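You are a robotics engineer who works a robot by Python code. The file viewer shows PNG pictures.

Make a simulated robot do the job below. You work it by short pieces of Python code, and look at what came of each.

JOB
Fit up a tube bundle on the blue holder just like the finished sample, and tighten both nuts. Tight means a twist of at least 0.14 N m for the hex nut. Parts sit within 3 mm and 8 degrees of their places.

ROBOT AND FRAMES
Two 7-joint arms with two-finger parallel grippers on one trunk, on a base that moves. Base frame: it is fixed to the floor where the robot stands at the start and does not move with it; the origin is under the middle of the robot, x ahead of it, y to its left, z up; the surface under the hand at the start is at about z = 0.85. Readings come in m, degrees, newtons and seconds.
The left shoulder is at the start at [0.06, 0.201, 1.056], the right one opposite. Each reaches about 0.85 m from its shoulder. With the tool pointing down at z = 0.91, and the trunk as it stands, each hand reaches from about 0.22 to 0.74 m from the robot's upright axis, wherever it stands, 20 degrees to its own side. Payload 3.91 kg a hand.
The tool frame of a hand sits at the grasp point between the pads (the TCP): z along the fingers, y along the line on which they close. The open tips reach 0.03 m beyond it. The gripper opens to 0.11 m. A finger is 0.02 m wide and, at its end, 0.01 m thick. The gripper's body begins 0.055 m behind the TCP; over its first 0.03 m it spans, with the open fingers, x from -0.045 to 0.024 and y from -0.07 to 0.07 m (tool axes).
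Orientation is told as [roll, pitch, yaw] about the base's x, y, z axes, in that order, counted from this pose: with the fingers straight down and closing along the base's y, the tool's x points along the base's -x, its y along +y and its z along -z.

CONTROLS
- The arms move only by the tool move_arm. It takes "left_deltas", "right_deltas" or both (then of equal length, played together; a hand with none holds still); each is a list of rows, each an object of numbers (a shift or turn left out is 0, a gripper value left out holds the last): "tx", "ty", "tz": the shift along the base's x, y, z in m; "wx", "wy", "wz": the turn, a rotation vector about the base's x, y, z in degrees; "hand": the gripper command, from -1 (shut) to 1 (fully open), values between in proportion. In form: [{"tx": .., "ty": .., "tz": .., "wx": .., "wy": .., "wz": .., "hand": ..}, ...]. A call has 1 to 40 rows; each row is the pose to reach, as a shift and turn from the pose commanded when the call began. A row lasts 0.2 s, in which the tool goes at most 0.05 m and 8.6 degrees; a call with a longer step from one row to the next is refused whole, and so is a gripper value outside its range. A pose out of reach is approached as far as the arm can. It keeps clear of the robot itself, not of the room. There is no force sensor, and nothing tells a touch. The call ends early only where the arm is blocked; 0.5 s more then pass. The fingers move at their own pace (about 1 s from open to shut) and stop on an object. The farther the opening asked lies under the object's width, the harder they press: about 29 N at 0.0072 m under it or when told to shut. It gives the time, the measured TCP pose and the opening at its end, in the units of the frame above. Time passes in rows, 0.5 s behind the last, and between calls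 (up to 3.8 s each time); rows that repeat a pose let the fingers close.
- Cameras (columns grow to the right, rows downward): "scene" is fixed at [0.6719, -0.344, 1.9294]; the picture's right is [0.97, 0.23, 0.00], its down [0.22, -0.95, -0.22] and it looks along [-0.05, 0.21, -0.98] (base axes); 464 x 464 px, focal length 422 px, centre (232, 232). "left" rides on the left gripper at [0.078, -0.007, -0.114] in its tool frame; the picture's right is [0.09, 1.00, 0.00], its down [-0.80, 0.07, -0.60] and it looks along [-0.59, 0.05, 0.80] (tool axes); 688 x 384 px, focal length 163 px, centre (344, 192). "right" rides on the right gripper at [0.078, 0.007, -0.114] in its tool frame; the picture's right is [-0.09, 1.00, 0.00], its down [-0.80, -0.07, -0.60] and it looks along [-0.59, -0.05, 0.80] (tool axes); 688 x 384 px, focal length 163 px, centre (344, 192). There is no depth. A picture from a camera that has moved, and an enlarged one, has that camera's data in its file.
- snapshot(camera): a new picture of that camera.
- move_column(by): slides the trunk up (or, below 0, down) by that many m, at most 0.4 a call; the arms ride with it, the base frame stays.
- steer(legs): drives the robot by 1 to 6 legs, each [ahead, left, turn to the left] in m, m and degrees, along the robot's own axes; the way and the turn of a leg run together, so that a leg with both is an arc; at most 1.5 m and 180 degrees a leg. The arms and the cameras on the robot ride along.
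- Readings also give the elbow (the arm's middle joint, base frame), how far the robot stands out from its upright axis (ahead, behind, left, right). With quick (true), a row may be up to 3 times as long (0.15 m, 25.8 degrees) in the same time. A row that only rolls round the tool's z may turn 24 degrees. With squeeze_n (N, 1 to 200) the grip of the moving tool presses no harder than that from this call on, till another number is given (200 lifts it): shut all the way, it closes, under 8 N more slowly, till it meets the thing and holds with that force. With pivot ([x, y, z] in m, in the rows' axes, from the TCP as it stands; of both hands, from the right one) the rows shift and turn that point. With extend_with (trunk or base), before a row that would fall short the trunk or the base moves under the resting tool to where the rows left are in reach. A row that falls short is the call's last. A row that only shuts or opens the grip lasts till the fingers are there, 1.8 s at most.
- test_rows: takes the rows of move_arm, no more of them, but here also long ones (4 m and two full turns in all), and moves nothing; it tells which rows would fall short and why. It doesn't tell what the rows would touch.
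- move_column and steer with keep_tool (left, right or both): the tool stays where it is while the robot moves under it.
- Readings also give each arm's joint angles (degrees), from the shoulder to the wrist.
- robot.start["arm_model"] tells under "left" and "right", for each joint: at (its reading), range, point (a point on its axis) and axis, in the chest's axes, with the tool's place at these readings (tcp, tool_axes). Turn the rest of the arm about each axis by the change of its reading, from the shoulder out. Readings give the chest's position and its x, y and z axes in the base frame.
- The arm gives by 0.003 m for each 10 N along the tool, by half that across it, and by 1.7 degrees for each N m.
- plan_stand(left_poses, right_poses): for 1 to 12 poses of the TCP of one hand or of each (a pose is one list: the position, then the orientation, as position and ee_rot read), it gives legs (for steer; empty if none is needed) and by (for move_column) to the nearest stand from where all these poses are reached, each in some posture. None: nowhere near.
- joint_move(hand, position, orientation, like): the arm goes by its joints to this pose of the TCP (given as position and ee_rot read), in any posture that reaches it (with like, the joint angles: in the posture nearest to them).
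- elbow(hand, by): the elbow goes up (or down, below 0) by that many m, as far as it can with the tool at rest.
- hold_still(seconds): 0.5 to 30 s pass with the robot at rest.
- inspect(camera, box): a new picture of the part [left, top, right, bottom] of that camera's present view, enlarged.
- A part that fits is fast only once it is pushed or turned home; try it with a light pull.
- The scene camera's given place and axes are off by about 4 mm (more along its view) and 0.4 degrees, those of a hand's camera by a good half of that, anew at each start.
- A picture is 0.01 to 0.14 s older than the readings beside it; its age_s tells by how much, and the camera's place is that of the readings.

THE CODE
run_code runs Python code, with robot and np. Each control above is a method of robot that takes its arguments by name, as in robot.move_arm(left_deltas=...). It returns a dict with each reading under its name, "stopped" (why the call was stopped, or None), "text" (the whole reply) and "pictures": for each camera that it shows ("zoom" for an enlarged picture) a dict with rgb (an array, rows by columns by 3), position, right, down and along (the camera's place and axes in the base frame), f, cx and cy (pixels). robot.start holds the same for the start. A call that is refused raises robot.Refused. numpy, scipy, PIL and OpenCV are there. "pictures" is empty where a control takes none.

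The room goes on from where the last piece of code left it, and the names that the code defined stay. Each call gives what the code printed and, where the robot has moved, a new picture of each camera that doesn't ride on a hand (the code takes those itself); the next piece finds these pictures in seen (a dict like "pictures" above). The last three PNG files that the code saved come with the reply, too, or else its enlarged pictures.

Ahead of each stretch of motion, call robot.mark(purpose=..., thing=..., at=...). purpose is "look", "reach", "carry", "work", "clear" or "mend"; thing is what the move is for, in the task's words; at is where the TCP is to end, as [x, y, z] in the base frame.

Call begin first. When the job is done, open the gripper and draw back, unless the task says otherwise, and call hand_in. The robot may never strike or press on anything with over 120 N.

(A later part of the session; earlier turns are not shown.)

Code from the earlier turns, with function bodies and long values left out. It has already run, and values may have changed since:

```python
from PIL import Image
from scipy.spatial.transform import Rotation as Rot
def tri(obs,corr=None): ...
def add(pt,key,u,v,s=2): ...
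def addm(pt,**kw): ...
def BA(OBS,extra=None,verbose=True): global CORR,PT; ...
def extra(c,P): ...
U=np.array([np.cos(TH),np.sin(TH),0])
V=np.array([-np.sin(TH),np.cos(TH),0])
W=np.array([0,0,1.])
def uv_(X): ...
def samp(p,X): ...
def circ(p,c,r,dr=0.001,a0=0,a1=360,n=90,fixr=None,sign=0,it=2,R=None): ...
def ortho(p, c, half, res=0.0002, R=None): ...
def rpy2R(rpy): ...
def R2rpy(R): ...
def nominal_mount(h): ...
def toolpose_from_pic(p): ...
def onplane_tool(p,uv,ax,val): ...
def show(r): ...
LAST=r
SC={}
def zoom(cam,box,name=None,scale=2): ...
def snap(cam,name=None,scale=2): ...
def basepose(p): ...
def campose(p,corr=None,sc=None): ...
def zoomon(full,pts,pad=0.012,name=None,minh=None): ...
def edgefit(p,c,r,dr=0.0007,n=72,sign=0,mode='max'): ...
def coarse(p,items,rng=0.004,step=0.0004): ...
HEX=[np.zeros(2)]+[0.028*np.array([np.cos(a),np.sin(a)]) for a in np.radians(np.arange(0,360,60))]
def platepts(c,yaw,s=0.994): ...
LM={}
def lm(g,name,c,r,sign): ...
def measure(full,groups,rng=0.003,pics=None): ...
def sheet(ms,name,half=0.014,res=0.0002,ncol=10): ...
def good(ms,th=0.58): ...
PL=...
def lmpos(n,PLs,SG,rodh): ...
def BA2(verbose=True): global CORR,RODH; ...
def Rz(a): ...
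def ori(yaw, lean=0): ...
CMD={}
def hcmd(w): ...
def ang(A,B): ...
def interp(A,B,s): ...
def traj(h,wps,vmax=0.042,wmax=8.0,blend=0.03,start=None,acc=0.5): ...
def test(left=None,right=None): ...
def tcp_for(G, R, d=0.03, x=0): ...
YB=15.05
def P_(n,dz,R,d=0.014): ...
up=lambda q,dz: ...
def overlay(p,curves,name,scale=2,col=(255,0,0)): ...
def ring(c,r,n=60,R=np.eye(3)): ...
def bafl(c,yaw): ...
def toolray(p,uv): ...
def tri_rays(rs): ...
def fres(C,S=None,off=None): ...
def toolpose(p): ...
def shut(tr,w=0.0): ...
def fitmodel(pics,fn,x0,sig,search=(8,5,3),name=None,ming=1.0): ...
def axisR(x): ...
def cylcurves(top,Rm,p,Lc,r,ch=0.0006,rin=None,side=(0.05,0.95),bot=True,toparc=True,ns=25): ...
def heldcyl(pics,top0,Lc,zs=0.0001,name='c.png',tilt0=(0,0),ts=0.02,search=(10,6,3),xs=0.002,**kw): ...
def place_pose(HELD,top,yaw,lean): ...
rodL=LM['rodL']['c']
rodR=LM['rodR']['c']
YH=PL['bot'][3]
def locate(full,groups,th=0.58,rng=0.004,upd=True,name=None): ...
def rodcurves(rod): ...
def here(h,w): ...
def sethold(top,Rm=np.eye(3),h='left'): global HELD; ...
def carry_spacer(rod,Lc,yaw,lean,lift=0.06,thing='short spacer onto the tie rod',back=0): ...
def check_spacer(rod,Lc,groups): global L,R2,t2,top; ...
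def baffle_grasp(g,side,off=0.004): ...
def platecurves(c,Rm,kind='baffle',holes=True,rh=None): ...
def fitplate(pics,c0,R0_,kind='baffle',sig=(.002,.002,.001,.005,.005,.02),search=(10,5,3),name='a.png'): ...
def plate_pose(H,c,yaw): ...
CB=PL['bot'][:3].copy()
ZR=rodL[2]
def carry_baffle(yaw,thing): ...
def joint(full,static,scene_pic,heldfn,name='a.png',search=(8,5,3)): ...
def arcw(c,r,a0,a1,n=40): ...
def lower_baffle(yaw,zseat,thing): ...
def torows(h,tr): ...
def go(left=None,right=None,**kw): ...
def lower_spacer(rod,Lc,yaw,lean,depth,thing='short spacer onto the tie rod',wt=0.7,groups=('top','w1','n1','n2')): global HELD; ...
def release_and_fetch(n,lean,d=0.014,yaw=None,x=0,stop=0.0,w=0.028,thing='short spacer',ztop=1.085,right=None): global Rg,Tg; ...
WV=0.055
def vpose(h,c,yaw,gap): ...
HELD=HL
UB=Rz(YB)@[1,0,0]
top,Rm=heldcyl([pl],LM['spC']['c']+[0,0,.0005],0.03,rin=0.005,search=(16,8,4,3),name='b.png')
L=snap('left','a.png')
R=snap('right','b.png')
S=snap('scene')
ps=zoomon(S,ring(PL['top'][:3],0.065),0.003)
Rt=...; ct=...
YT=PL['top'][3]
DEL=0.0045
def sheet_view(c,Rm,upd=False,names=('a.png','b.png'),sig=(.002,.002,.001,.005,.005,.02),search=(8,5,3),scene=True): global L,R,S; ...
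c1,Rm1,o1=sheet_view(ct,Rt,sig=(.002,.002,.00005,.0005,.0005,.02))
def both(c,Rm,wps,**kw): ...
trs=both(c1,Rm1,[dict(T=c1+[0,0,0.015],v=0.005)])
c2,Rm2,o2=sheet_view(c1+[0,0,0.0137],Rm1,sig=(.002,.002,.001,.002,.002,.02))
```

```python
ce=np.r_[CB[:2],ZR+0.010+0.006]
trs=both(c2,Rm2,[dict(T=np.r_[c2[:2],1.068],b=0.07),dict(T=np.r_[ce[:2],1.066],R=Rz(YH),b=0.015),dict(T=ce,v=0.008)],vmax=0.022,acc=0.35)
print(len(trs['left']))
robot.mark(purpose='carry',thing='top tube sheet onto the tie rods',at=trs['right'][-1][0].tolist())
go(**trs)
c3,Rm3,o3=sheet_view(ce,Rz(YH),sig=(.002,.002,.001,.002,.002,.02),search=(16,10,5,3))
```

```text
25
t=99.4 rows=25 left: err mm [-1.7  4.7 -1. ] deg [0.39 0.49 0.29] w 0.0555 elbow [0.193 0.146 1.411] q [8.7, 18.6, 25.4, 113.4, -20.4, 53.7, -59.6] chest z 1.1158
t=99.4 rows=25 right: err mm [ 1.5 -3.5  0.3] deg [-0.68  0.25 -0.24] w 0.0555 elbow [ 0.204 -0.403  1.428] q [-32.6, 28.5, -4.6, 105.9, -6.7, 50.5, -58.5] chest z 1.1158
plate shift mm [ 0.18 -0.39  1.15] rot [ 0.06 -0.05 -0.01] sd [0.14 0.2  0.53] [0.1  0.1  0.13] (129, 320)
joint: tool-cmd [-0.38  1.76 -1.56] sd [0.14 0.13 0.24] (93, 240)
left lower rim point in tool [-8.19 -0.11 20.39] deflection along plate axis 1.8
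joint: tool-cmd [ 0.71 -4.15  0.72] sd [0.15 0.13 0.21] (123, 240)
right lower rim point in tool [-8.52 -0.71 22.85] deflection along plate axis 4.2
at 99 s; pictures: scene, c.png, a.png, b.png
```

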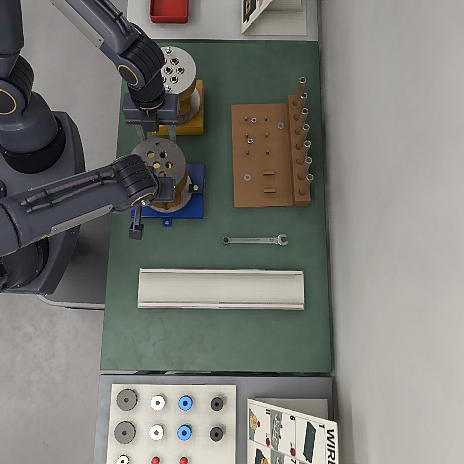

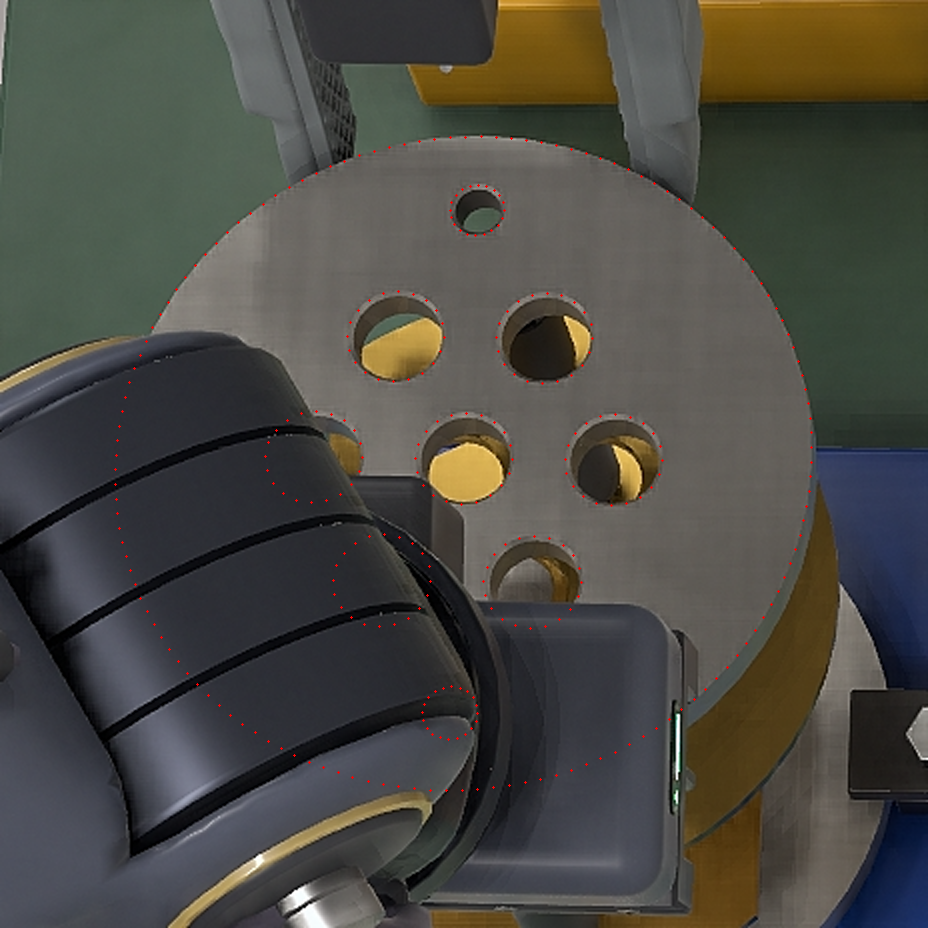

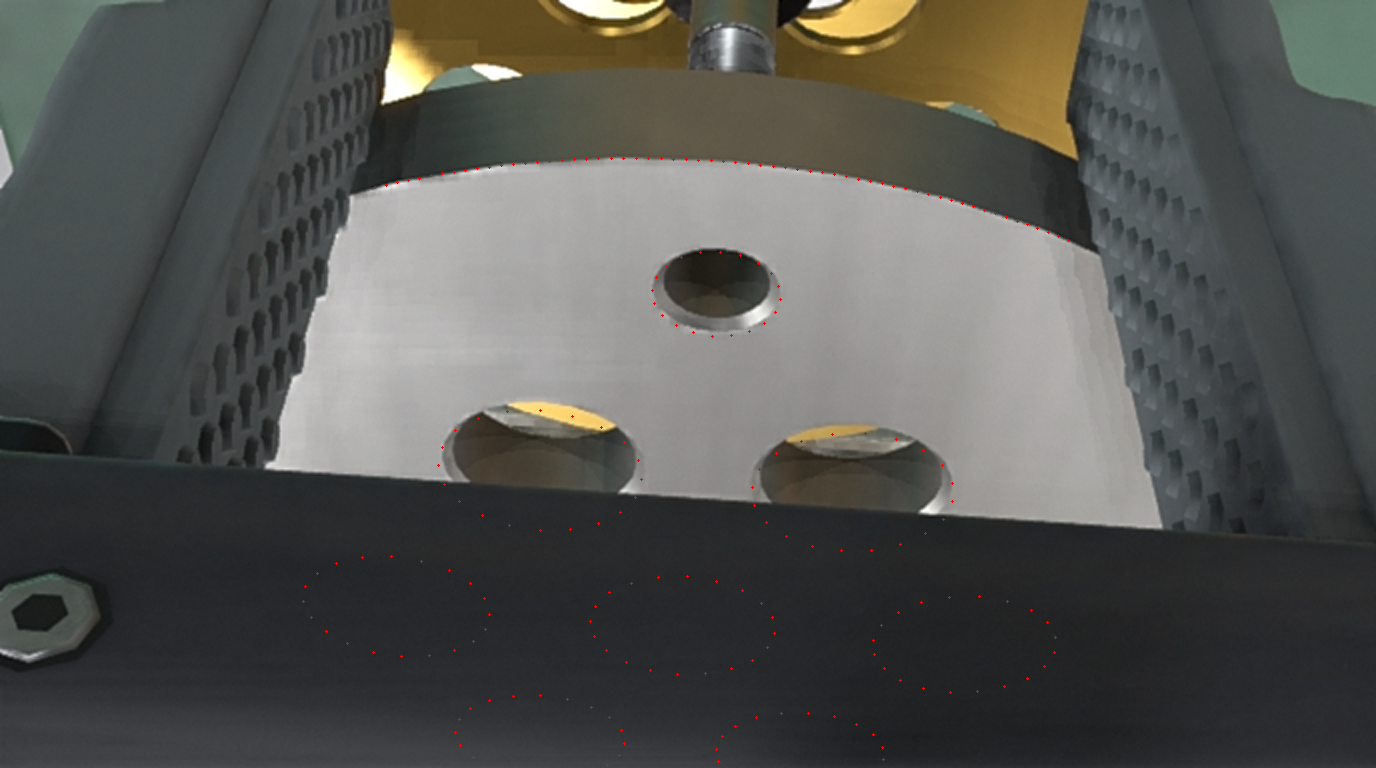

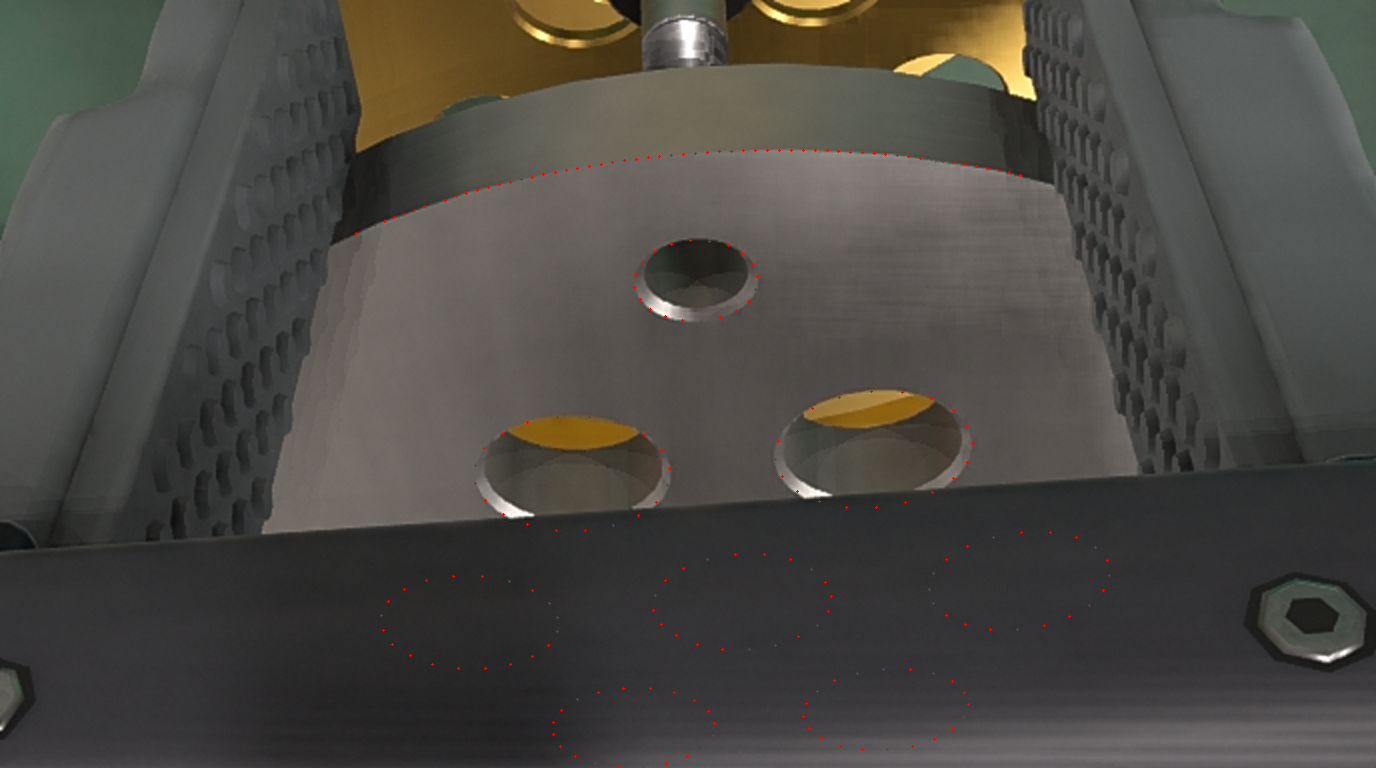

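```python
def rodsil(rod,p,z0,z1,r=0.004,n=25):
    o,_=campose(p); d=(o-rod)[:2]; D=np.linalg.norm(d); e1=np.r_[d/D,0]; e2=np.cross(W,e1); ph=np.arccos(r/D)
    return [np.r_[rod[:2],0]+np.linspace(z0,z1,n)[:,None]*W+r*(np.cos(ph)*e1+sg*np.sin(ph)*e2) for sg in (1,-1)]
def sheet_joint(c0,Rm0,search=(10,6,4,3)):
    ps=zoomon(S,ring(c0,0.065),0.004); pics=[ps]; role={id(ps):('plate',0)}
    for full,s,rod in ((L,1,rodL),(R,-1,rodR)):
        p=zoomon(full,[c0+s*0.065*V,c0+s*0.02*V,c0+0.03*U+s*0.05*V,c0-0.03*U+s*0.05*V,rod-[0,0,.03]],0.006); q=zoomon(full,[CB+s*0.09*V,CB+0.06*U,CB-0.06*U],0.01)
        pics+=[p,q]; role[id(p)]=('near',s); role[id(q)]=('far',s)
    kl=('left',L['stop']);kr=('right',R['stop'])
    def fn(x,p):
        SC[kl]=x[6:12];SC[kr]=x[12:18]; c=x[:3]; Rm=Rot.from_rotvec(x[3:6]).as_matrix()@Rm0; k,s=role[id(p)]; rod=rodL if s>0 else rodR
        if k=='plate': return platecurves(c,Rm,'sheet')
        if k=='near':
            hs=[h for h in HEX if h[1]*s>0.02]
            return [c+arcw(np.zeros(3),0.065,90*s-24,90*s+24,50)@Rm.T,c+ring(np.array([0,s*.05,0]),0.0051,30)@Rm.T]+[c+arcw(np.r_[h,0],0.00905,90*s-80,90*s+80,16)@Rm.T for h in hs]+rodsil(rod,p,1.005,min(c[2]-0.022,1.022))
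        return [arcw(CB,0.065,YH+90*s-50,YH+90*s+50,60)]
    x0=np.r_[c0,0,0,0,np.zeros(12)]; sg=np.r_[[.003]*3,.03,.03,.03,([.001]*3+[np.radians(.05)]*3)*2]
    xs=x0.copy()
    x,sd,n=fitmodel(pics,fn,x0,sg,search,name=None)
    c=x[:3];Rm=Rot.from_rotvec(x[3:6]).as_matrix()@Rm0
    for p,nm in zip(pics,('s.png','a.png','a2.png','b.png','b2.png')): overlay(p,fn(x,p),nm,scale=1)
    print('n',n,'sd',np.round(sd[:3]*1000,2),np.round(np.degrees(sd[3:6]),2),'noise',np.round(x[6:9]*1000,1),np.round(x[12:15]*1000,1),'rot',np.round(np.degrees(Rot.from_matrix(Rm@Rz(-YH)).as_rotvec()),2))
    for s,rod in ((1,rodL),(-1,rodR)): print('hole bottom - rod',np.round((c+Rm@[0,s*.05,-0.01]-rod)*1000,2))
    for full,s in ((L,1),(R,-1)):
        T,Rr=toolpose(full); print(full['cam'],'rim in tool',np.round(Rr.T@(c+Rm@np.array([0,s*0.0589,-0.01])-T)*1000,2),'deflection',np.round(s*(T-CMD[full['cam']][0])@Rm[:,1]*1000,2))
    im=np.vstack([np.hstack([np.array(Image.open(a)) for a in row]) for row in (('a.png','a2.png'),('b.png','b2.png'))]); Image.fromarray(im).save('m.png')
    import os
    for a in ('a.png','a2.png','b.png','b2.png'): os.remove(a)
    return c,Rm
c3,Rm3=sheet_joint(c3-[0,0,.001],Rm3,search=(14,10,6,4,3))
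```

```text
n (487, 764) sd [0.04 0.08 0.2 ] [0.08 0.07 0.05] noise [-1.7 -1.6 -0. ] [-1.4 -0.1 -1. ] rot [0.56 0.2  0.06]
hole bottom - rod [-0.45  0.71  4.98]
hole bottom - rod [-0.36  0.74  3.95]
left rim in tool [-9.8  -0.05 23.03] deflection 5.08
right rim in tool [-9.61 -0.75 24.33] deflection 4.34
at 99 s; pictures: s.png, m.png
```

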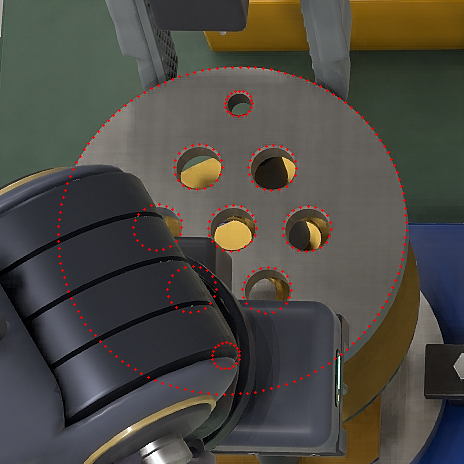

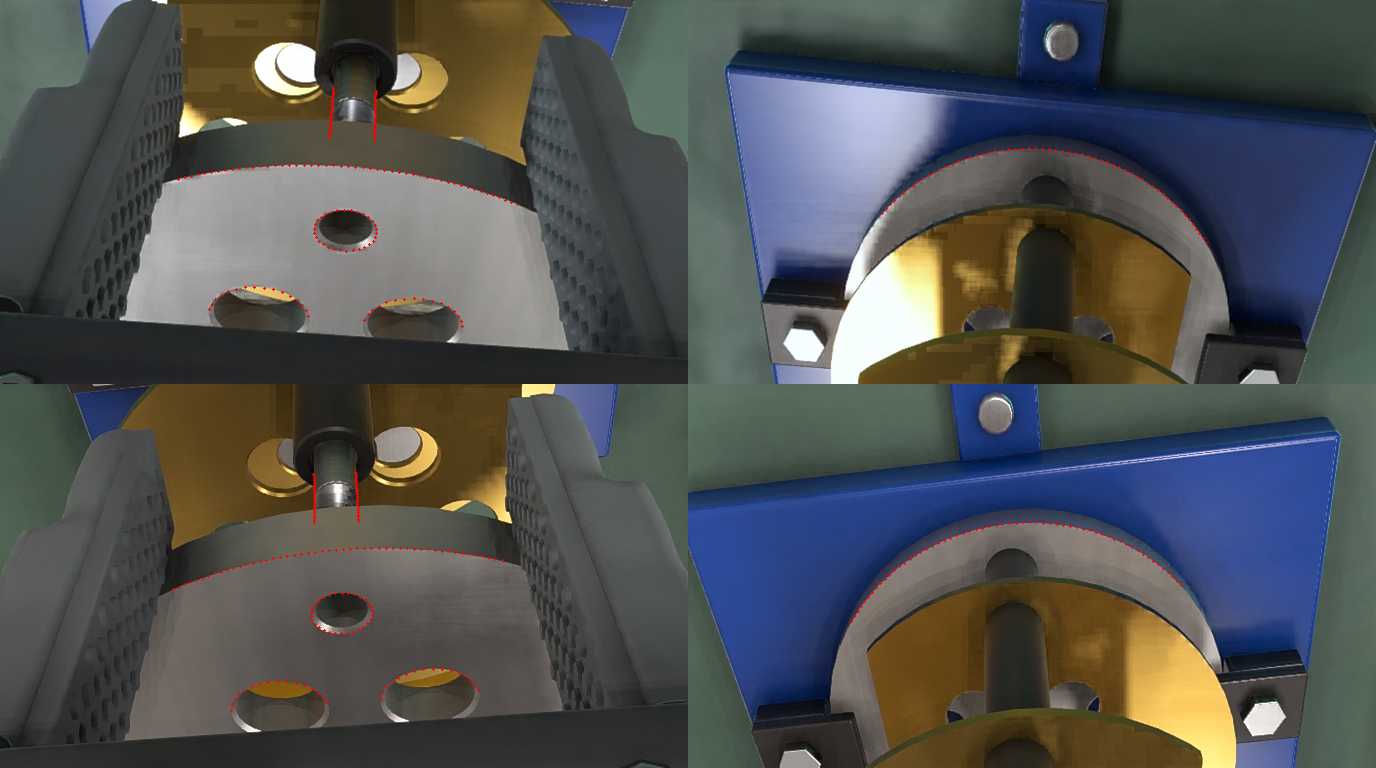

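```python
ZT=CB[2]+0.136
trs=both(c3,Rm3,[dict(T=np.r_[CB[:2],ZR+0.0115],R=Rz(YH),v=0.003,b=0),dict(T=np.r_[CB[:2],ZR+0.004],v=0.004,b=0),dict(T=np.r_[CB[:2],ZT-0.0012],v=0.006)])
robot.mark(purpose='carry',thing='top tube sheet onto the tie rods',at=trs['right'][-1][0].tolist())
go(**trs)
L=snap('left');R=snap('right');S=snap('scene')
c4,Rm4=sheet_joint(np.r_[CB[:2],ZT],Rz(YH),search=(14,10,6,4,3)); print(c4[2]-ZT)
```

```text
t=101.3 rows=7 left: err mm [-2.2  4.6  0.4] deg [0.43 0.27 0.21] w 0.0553 elbow [0.209 0.146 1.403] q [9.5, 21.8, 23.8, 115.8, -22.4, 47.7, -59.4] chest z 1.1159
t=101.3 rows=7 right: err mm [ 0.9 -3.8  1.1] deg [-0.68  0.22 -0.41] w 0.056 elbow [ 0.217 -0.396  1.417] q [-31.9, 31.6, -5.0, 107.7, -7.5, 45.8, -58.3] chest z 1.1159
n (444, 764) sd [0.05 0.08 0.19] [0.08 0.07 0.05] noise [-0.9 -1.1  0.8] [ 0.1 -0.  -0.1] rot [ 0.    0.13 -0.01]
hole bottom - rod [ -0.13   0.27 -24.7 ]
hole bottom - rod [ -0.15   0.26 -24.76]
left rim in tool [-9.8  -0.06 23.14] deflection 5.48
right rim in tool [-9.75 -0.68 24.61] deflection 4.25
-9.338945224701689e-06
at 101 s; pictures: scene, s.png, m.png
```

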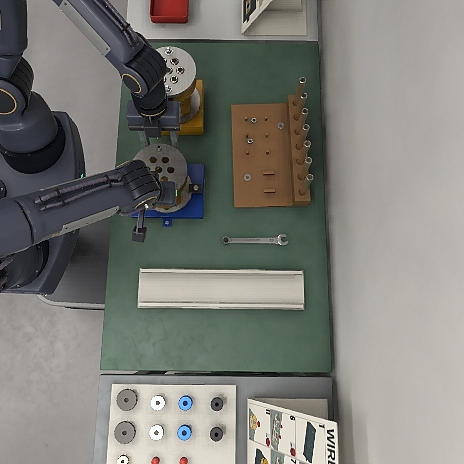

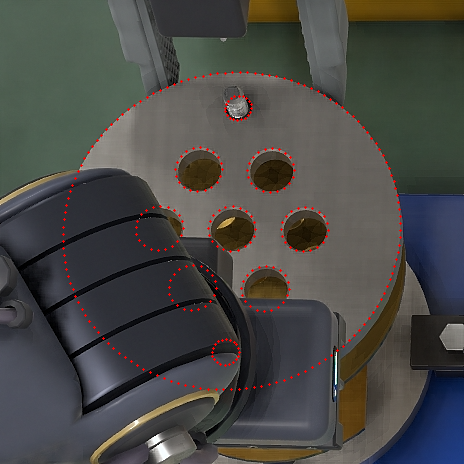

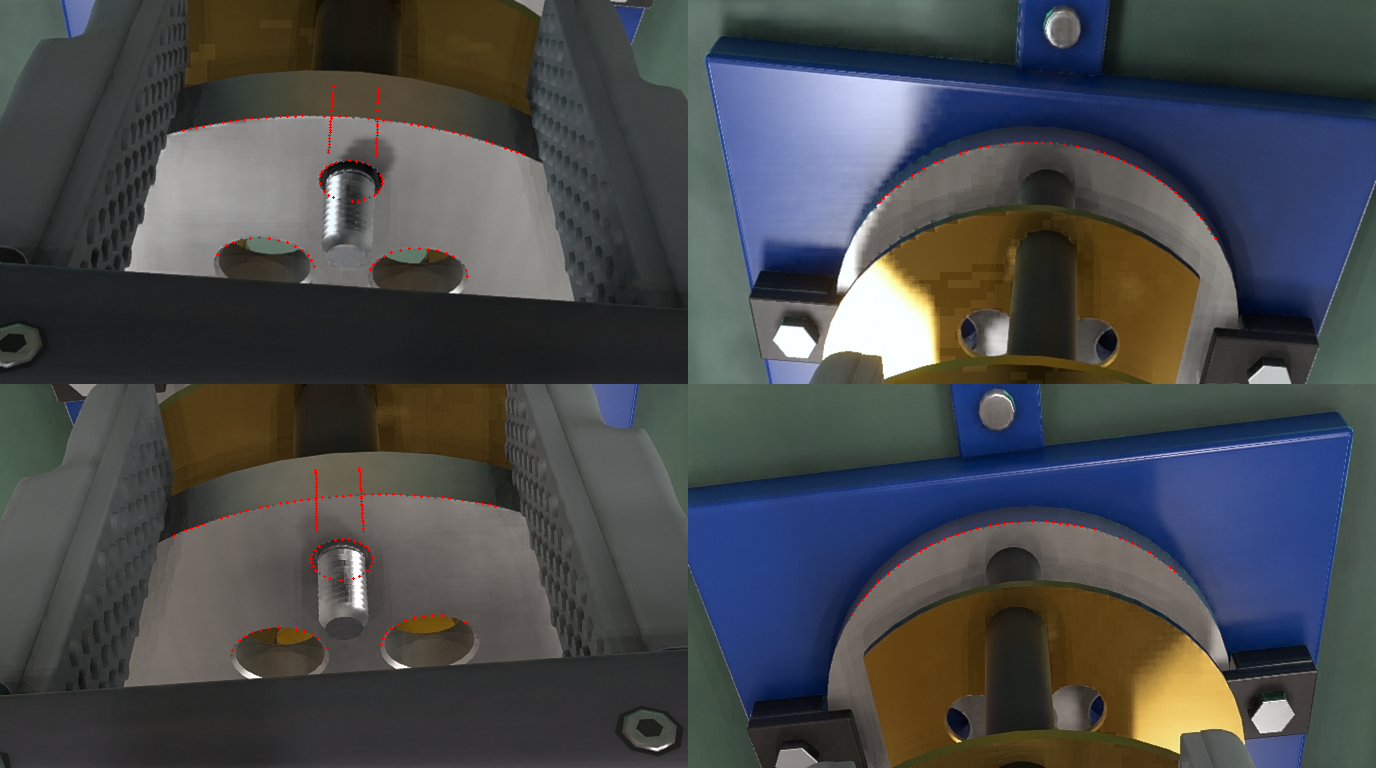

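```python
LT=28; DT=0.012
TL,RL=CMD['left'];TR,RR=CMD['right']
outL=[(TL+V*s,RL,None) for s in (0.003,0.007,0.012)]; outR=[(TR-V*s,RR,None) for s in (0.003,0.007,0.012)]
Rg=ori(YB,LT); Tg=tcp_for(LM['t1']['c'],Rg,DT)
tl=outL+traj('left',[dict(T=TL+V*0.014+[0,0,0.075],b=0.03,w=0.026),dict(T=Tg+[0,0,0.075]-0.03*UB,R=Rg,b=0.04),dict(T=Tg+[0,0,0.026])],start=outL[-1][:2])
Tpark=0.41*U-0.35*V+[0,0,1.07]; Rpark=ori(YH+90,50)
tr=outR+traj('right',[dict(T=TR-V*0.04+[0,0,0.035],b=0.03,w=0.11),dict(T=Tpark,R=Rpark)],start=outR[-1][:2])
robot.mark(purpose='clear',thing='top tube sheet',at=(TL+V*0.014).tolist())
go(left=tl[:3],right=tr[:3]) if False else None
robot.mark(purpose='reach',thing='tube',at=Tg.tolist())
go(left=tl,right=tr)
L=snap('left','a.png');R=snap('right','b.png');S=snap('scene')
ps=zoomon(S,[np.r_[CB[:2],ZT],CB],0.075)
cT,RT=fitplate([ps],np.r_[CB[:2],ZT],Rz(YH),'sheet',sig=(.001,.001,.00005,.0005,.0005,.02),search=(5,3),name='c.png')
```

```text
t=105.6 rows=19 left: err mm [-0.2  1.6  1.7] deg [-0.23 -0.17 -0.29] w 0.0256 elbow [0.342 0.119 1.312] q [6.4, 49.7, 0.8, 54.0, -23.3, 47.1, 4.6] chest z 1.1152
t=105.6 rows=19 right: err mm [-1.6 -0.8  2.9] deg [ 0.07  0.15 -0.  ] w 0.1102 elbow [ 0.173 -0.515  1.405] q [13.9, 19.1, 1.3, 109.8, 31.8, 64.0, -122.0] chest z 1.1152
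plate shift mm [-0.09  0.23 -0.01] rot [-0.01 -0.01 -0.12] sd [0.04 0.04 0.05] [0.03 0.03 0.1 ] (216, 320)
at 106 s; pictures: scene, a.png, b.png, c.png
```

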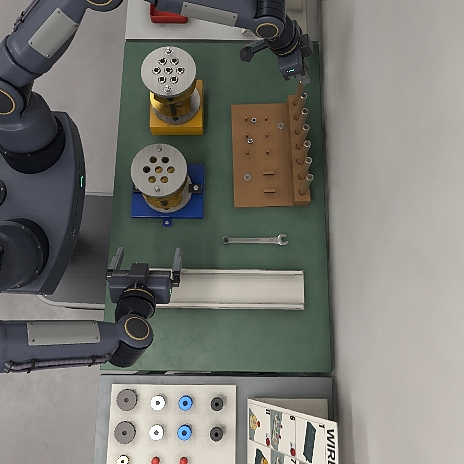

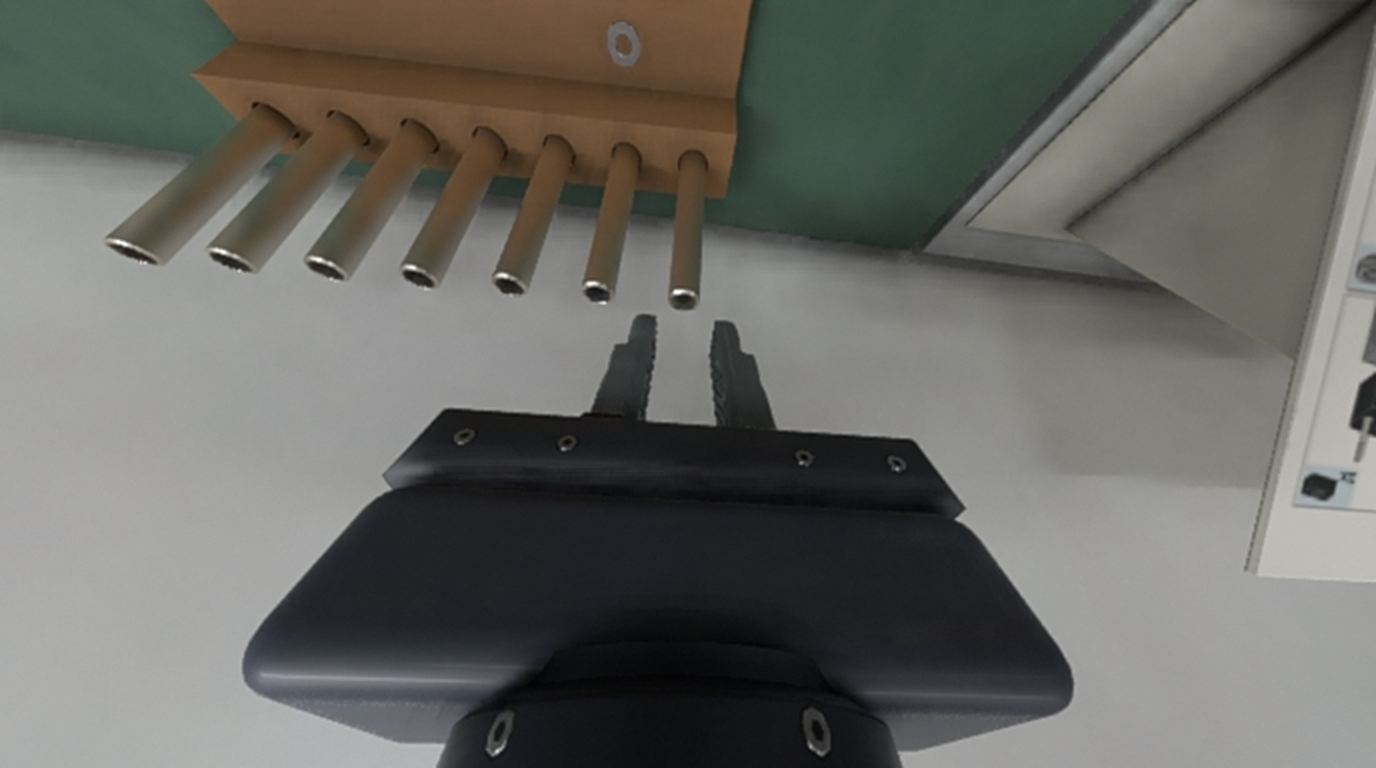

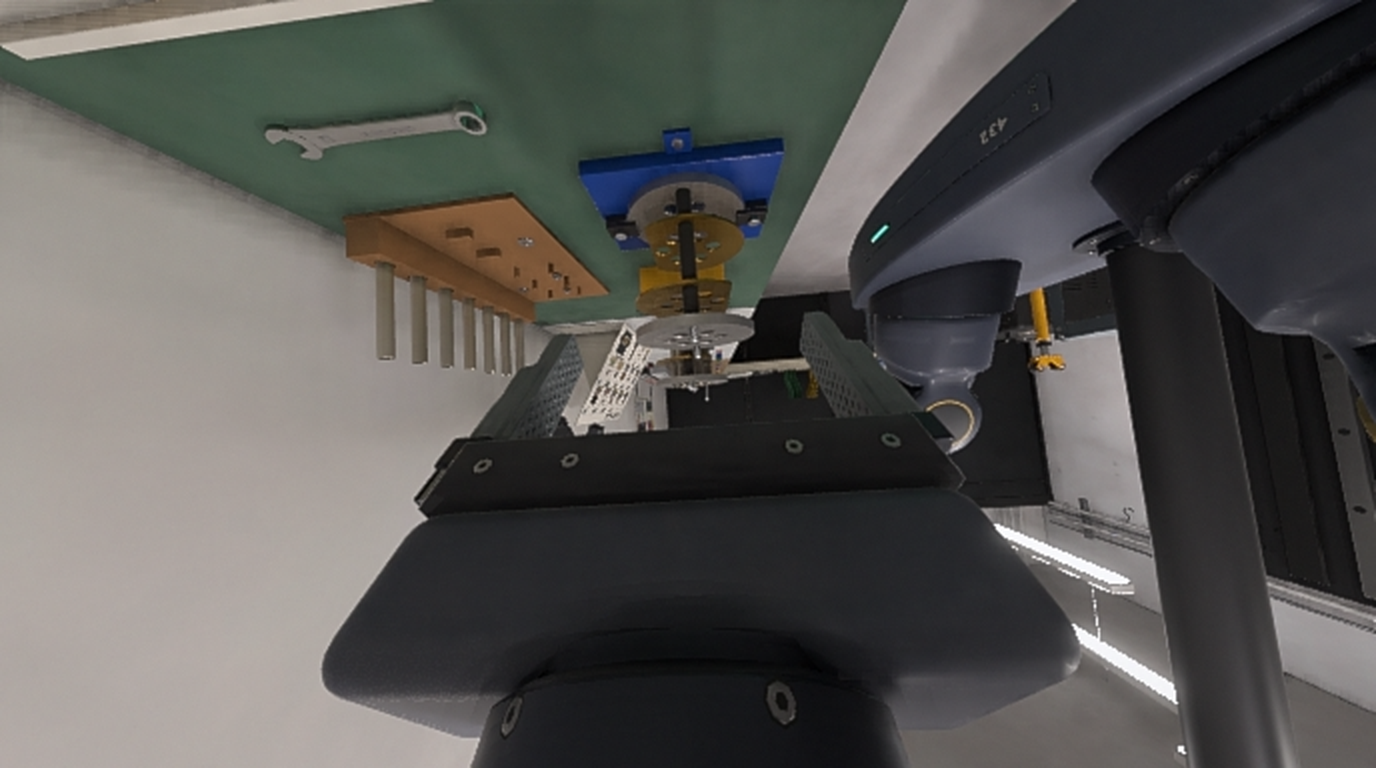

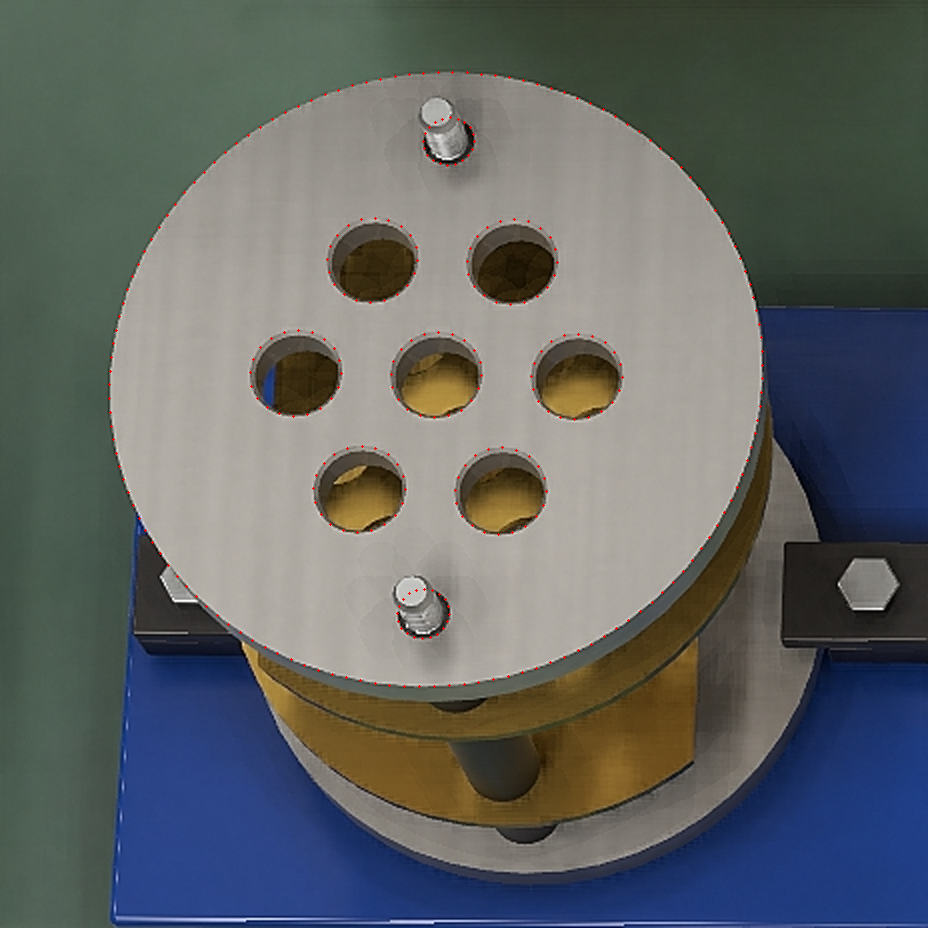

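```python
def tubecurves(top,Rm,p,side=(0.02,0.72),bot=False): return cylcurves(top,Rm,p,0.15,0.008,ch=0.0007,side=side,bot=bot,toparc=False,ns=40)+[top+ring(np.zeros(3),0.0061,24)@Rm.T]
def loc_tubes(full,names,name='a.png'):
    st=[]
    for n in names:
        p=zoomon(full,[LM[n]['c'],LM[n]['c']-[0,0,.11]],0.015)
        if p is not None: st.append((p,tubecurves(LM[n]['c'],np.eye(3),p)))
    p=zoomon(full,[LM['w2']['c']],0.012)
    if p is not None: st.append((p,[ring(LM['w2']['c'],0.009,24)]))
    joint(full,st,None,None,name=None,search=(14,8,5,3))
    overlay(st[0][0],sum([s[1] for s in st],[]),name)
loc_tubes(L,['t1','t2','t3','t4'])
def loc_side(R,name='b.png',search=(10,6,4,3)):
    p=zoomon(R,[CB+0.065*U,CB-0.065*U,cT+0.065*U,cT-0.065*U,CB-0.065*V,cT+[0,0,.02]],0.004)
    cs=[arcw(CB,0.065,YH-160,YH-20,60),arcw(cT,0.065,YH-175,YH-5,80),arcw(cT-[0,0,.01],0.065,YH-170,YH-10,60)]
    keep=list(CMD['right']); joint(R,[(p,cs)],None,None,name=name,search=search); CMD['right']=keep
    return p
pr=loc_side(R)
def fit_baffles(pics):
    out=[]
    for z,yaw,vis in ((0.033,YH,(195,310)),(0.096,YH+180,(50,165))):
        def fn(x,p):
            Rm=Rot.from_rotvec(x[3:]).as_matrix()@Rz(yaw); s=1 if z<0.05 else -1
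            t=np.linspace(0.02,0.046,14)
            return [x[:3]+arcw(np.zeros(3),0.063,*vis,70)@Rm.T,x[:3]+np.stack([0*t+0.0414,-s*t,0*t],-1)@Rm.T]
        c0=np.r_[CB[:2],CB[2]+z]; x,sd,n=fitmodel(pics,fn,np.r_[c0,0,0,0],[.0005,.0005,.0003,.02,.02,.005],(4,3)); print('baffle',z,np.round((x[:3]-c0)*1000,2),np.round(np.degrees(x[3:]),2),np.round(sd[:3]*1000,2),n); out+=fn(x,None)
    return out
cs=fit_baffles([pr,ps]); overlay(pr,cs,'c.png')
```

```text
joint: tool-cmd [-0.64  1.43  0.85] sd [0.1  0.1  0.09] (398, 440)
joint: tool-cmd [-0.5  -1.2   1.96] sd [0.31 0.22 0.26] (187, 200)
baffle 0.033 [ 0.18 -0.83 -0.09] [-0.41 -0.   -0.63] [0.11 0.08 0.24] (139, 168)
baffle 0.096 [ 0.43 -0.42  0.12] [-0.08 -0.26 -0.01] [0.09 0.09 0.24] (126, 168)
at 106 s; pictures: a.png, b.png, c.png
```

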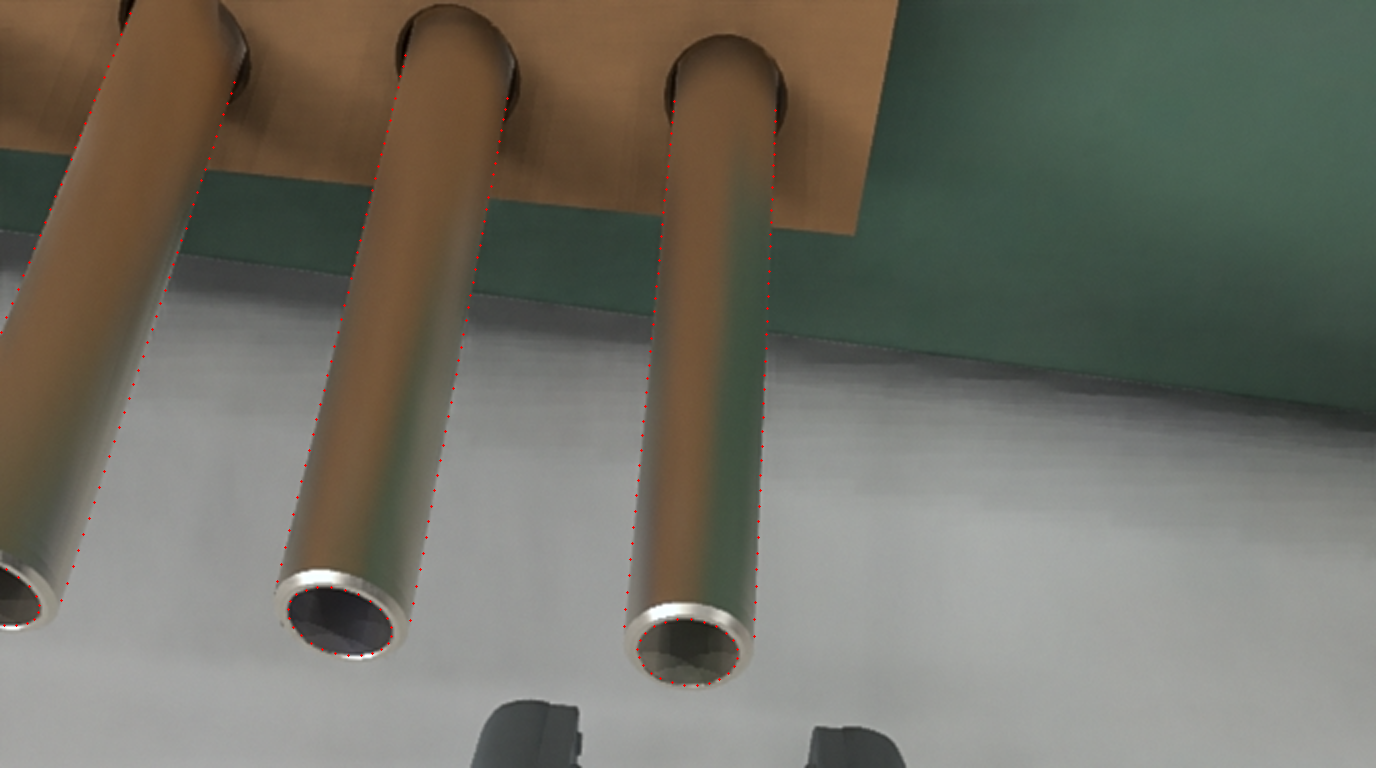

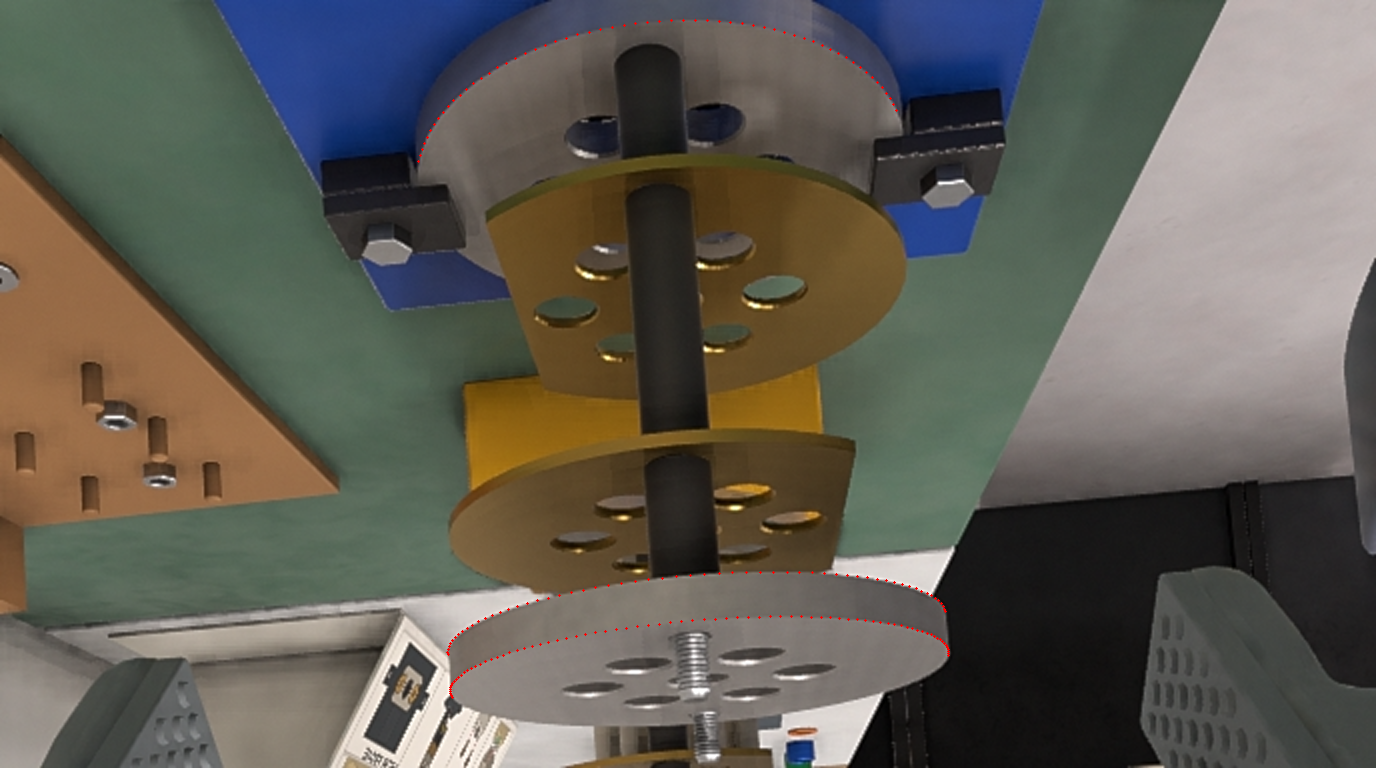

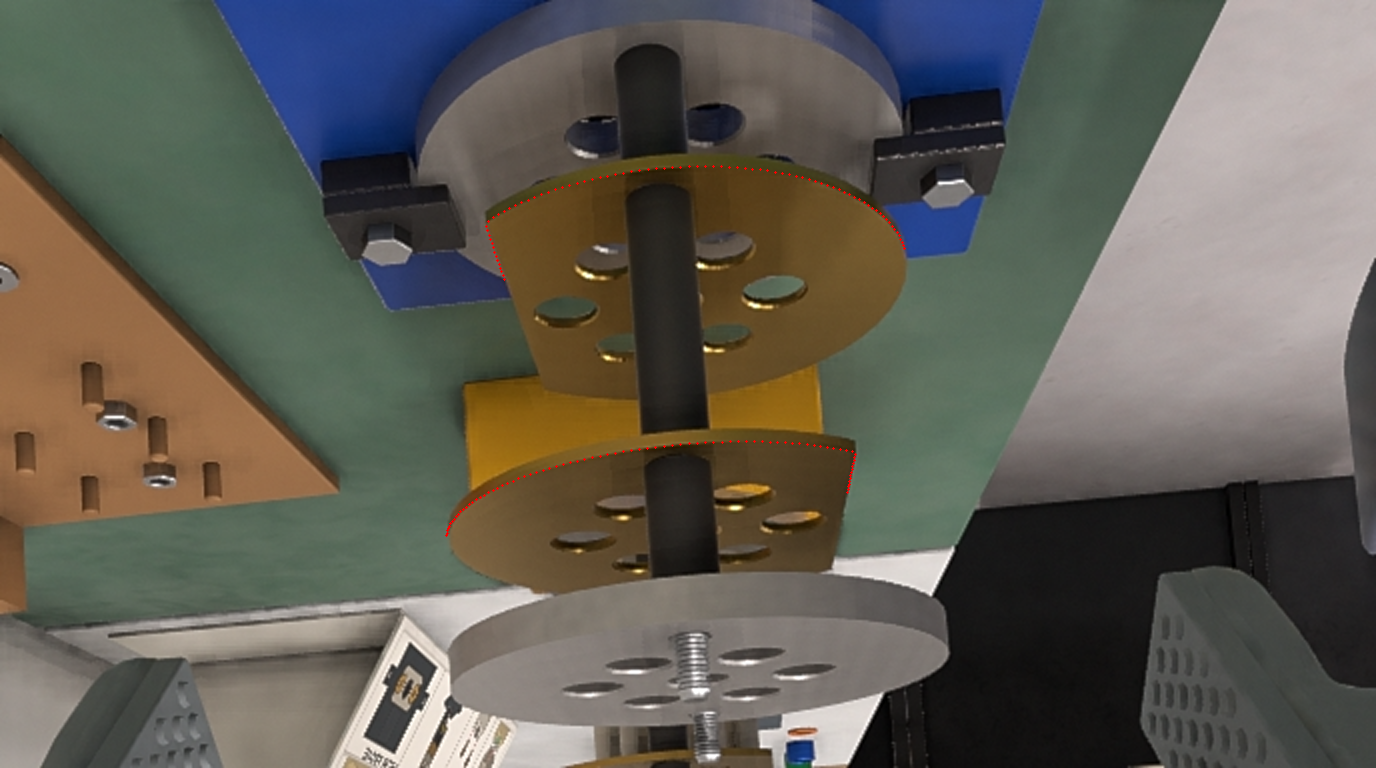

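```python
def hole(i): return np.r_[CB[:2],ZT]+Rz(YH)@np.r_[HEX[i],0]
YI=5
def grip_check(n,others):
    global L,top,Rm
    L=snap('left')
    p=zoomon(L,[LM[n]['c']+[0,0,.005],LM[n]['c']-[0,0,.11]],0.015)
    T,Rr=toolpose(L); keep=list(CMD['left'])
    t0=T+Rr@(keep[1].T@(LM[n]['c']-keep[0]))
    fn=lambda x,p:tubecurves(x[:3],axisR(x),p,side=(0.11,0.72))
    x,sd,k=fitmodel([p],fn,np.r_[t0,0,0],[.002,.002,.0007,.005,.005],(14,8,5,3),'a.png')
    global HELD
    HELD=(Rr.T@(x[:3]-T),Rr.T@axisR(x)); print('held',np.round(HELD[0]*1000,2),'tilt',np.round(np.degrees(x[3:]),2),k)
    assert 0.013<LAST['left_grip_width']<0.017 and np.linalg.norm(HELD[0]-[0,0,.018])<0.004
def carry_tube(i):
    Tp,Rp=place_pose(HELD,hole(i)+[0,0,0.15+0.007],YI,LT); T0=CMD['left'][0]
    d=(Tp-T0)[:2]; d/=np.linalg.norm(d)
    wp=[dict(T=T0+[0,0,0.044],v=0.025,b=0.004),dict(T=T0+[0,0,0.085]-0.04*UB,b=0.03),dict(T=np.r_[Tp[:2]-0.11*d,Tp[2]+0.028],b=0.04),dict(T=Tp+[0,0,0.022],R=Rp,b=0.012),dict(T=Tp,v=0.012)]
    robot.mark(purpose='carry',thing='tube into the bundle',at=Tp.tolist())
    go(left=traj('left',wp))
Rg=ori(YB,LT); Tg=tcp_for(LM['t1']['c'],Rg,DT)
robot.mark(purpose='reach',thing='tube',at=Tg.tolist())
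go(left=shut(traj('left',[dict(T=Tg,R=Rg,v=0.012)])),squeeze_n=22)
grip_check('t1',[])
carry_tube(0)
L=snap('left','b.png');R=snap('right','c.png');S=snap('scene')
```

```text
t=107.5 rows=4 left: err mm [ 0.4 -0.6  0.3] deg [ 0.28 -0.03 -0.11] w 0.0154 elbow [0.35  0.116 1.305] q [6.4, 51.4, -0.3, 55.9, -24.0, 43.4, 5.9] chest z 1.1152
held [-0.28  0.1  18.01] tilt [0.3  0.02] (93, 104)
t=111.2 rows=16 left: err mm [-1.4 -0.6  0.5] deg [ 0.23 -0.29  0.09] w 0.0154 elbow [0.116 0.119 1.438] q [-36.7, 5.7, 6.3, 112.6, -38.5, 57.0, 52.5] chest z 1.1158
at 111 s; pictures: scene, a.png, b.png, c.png
```

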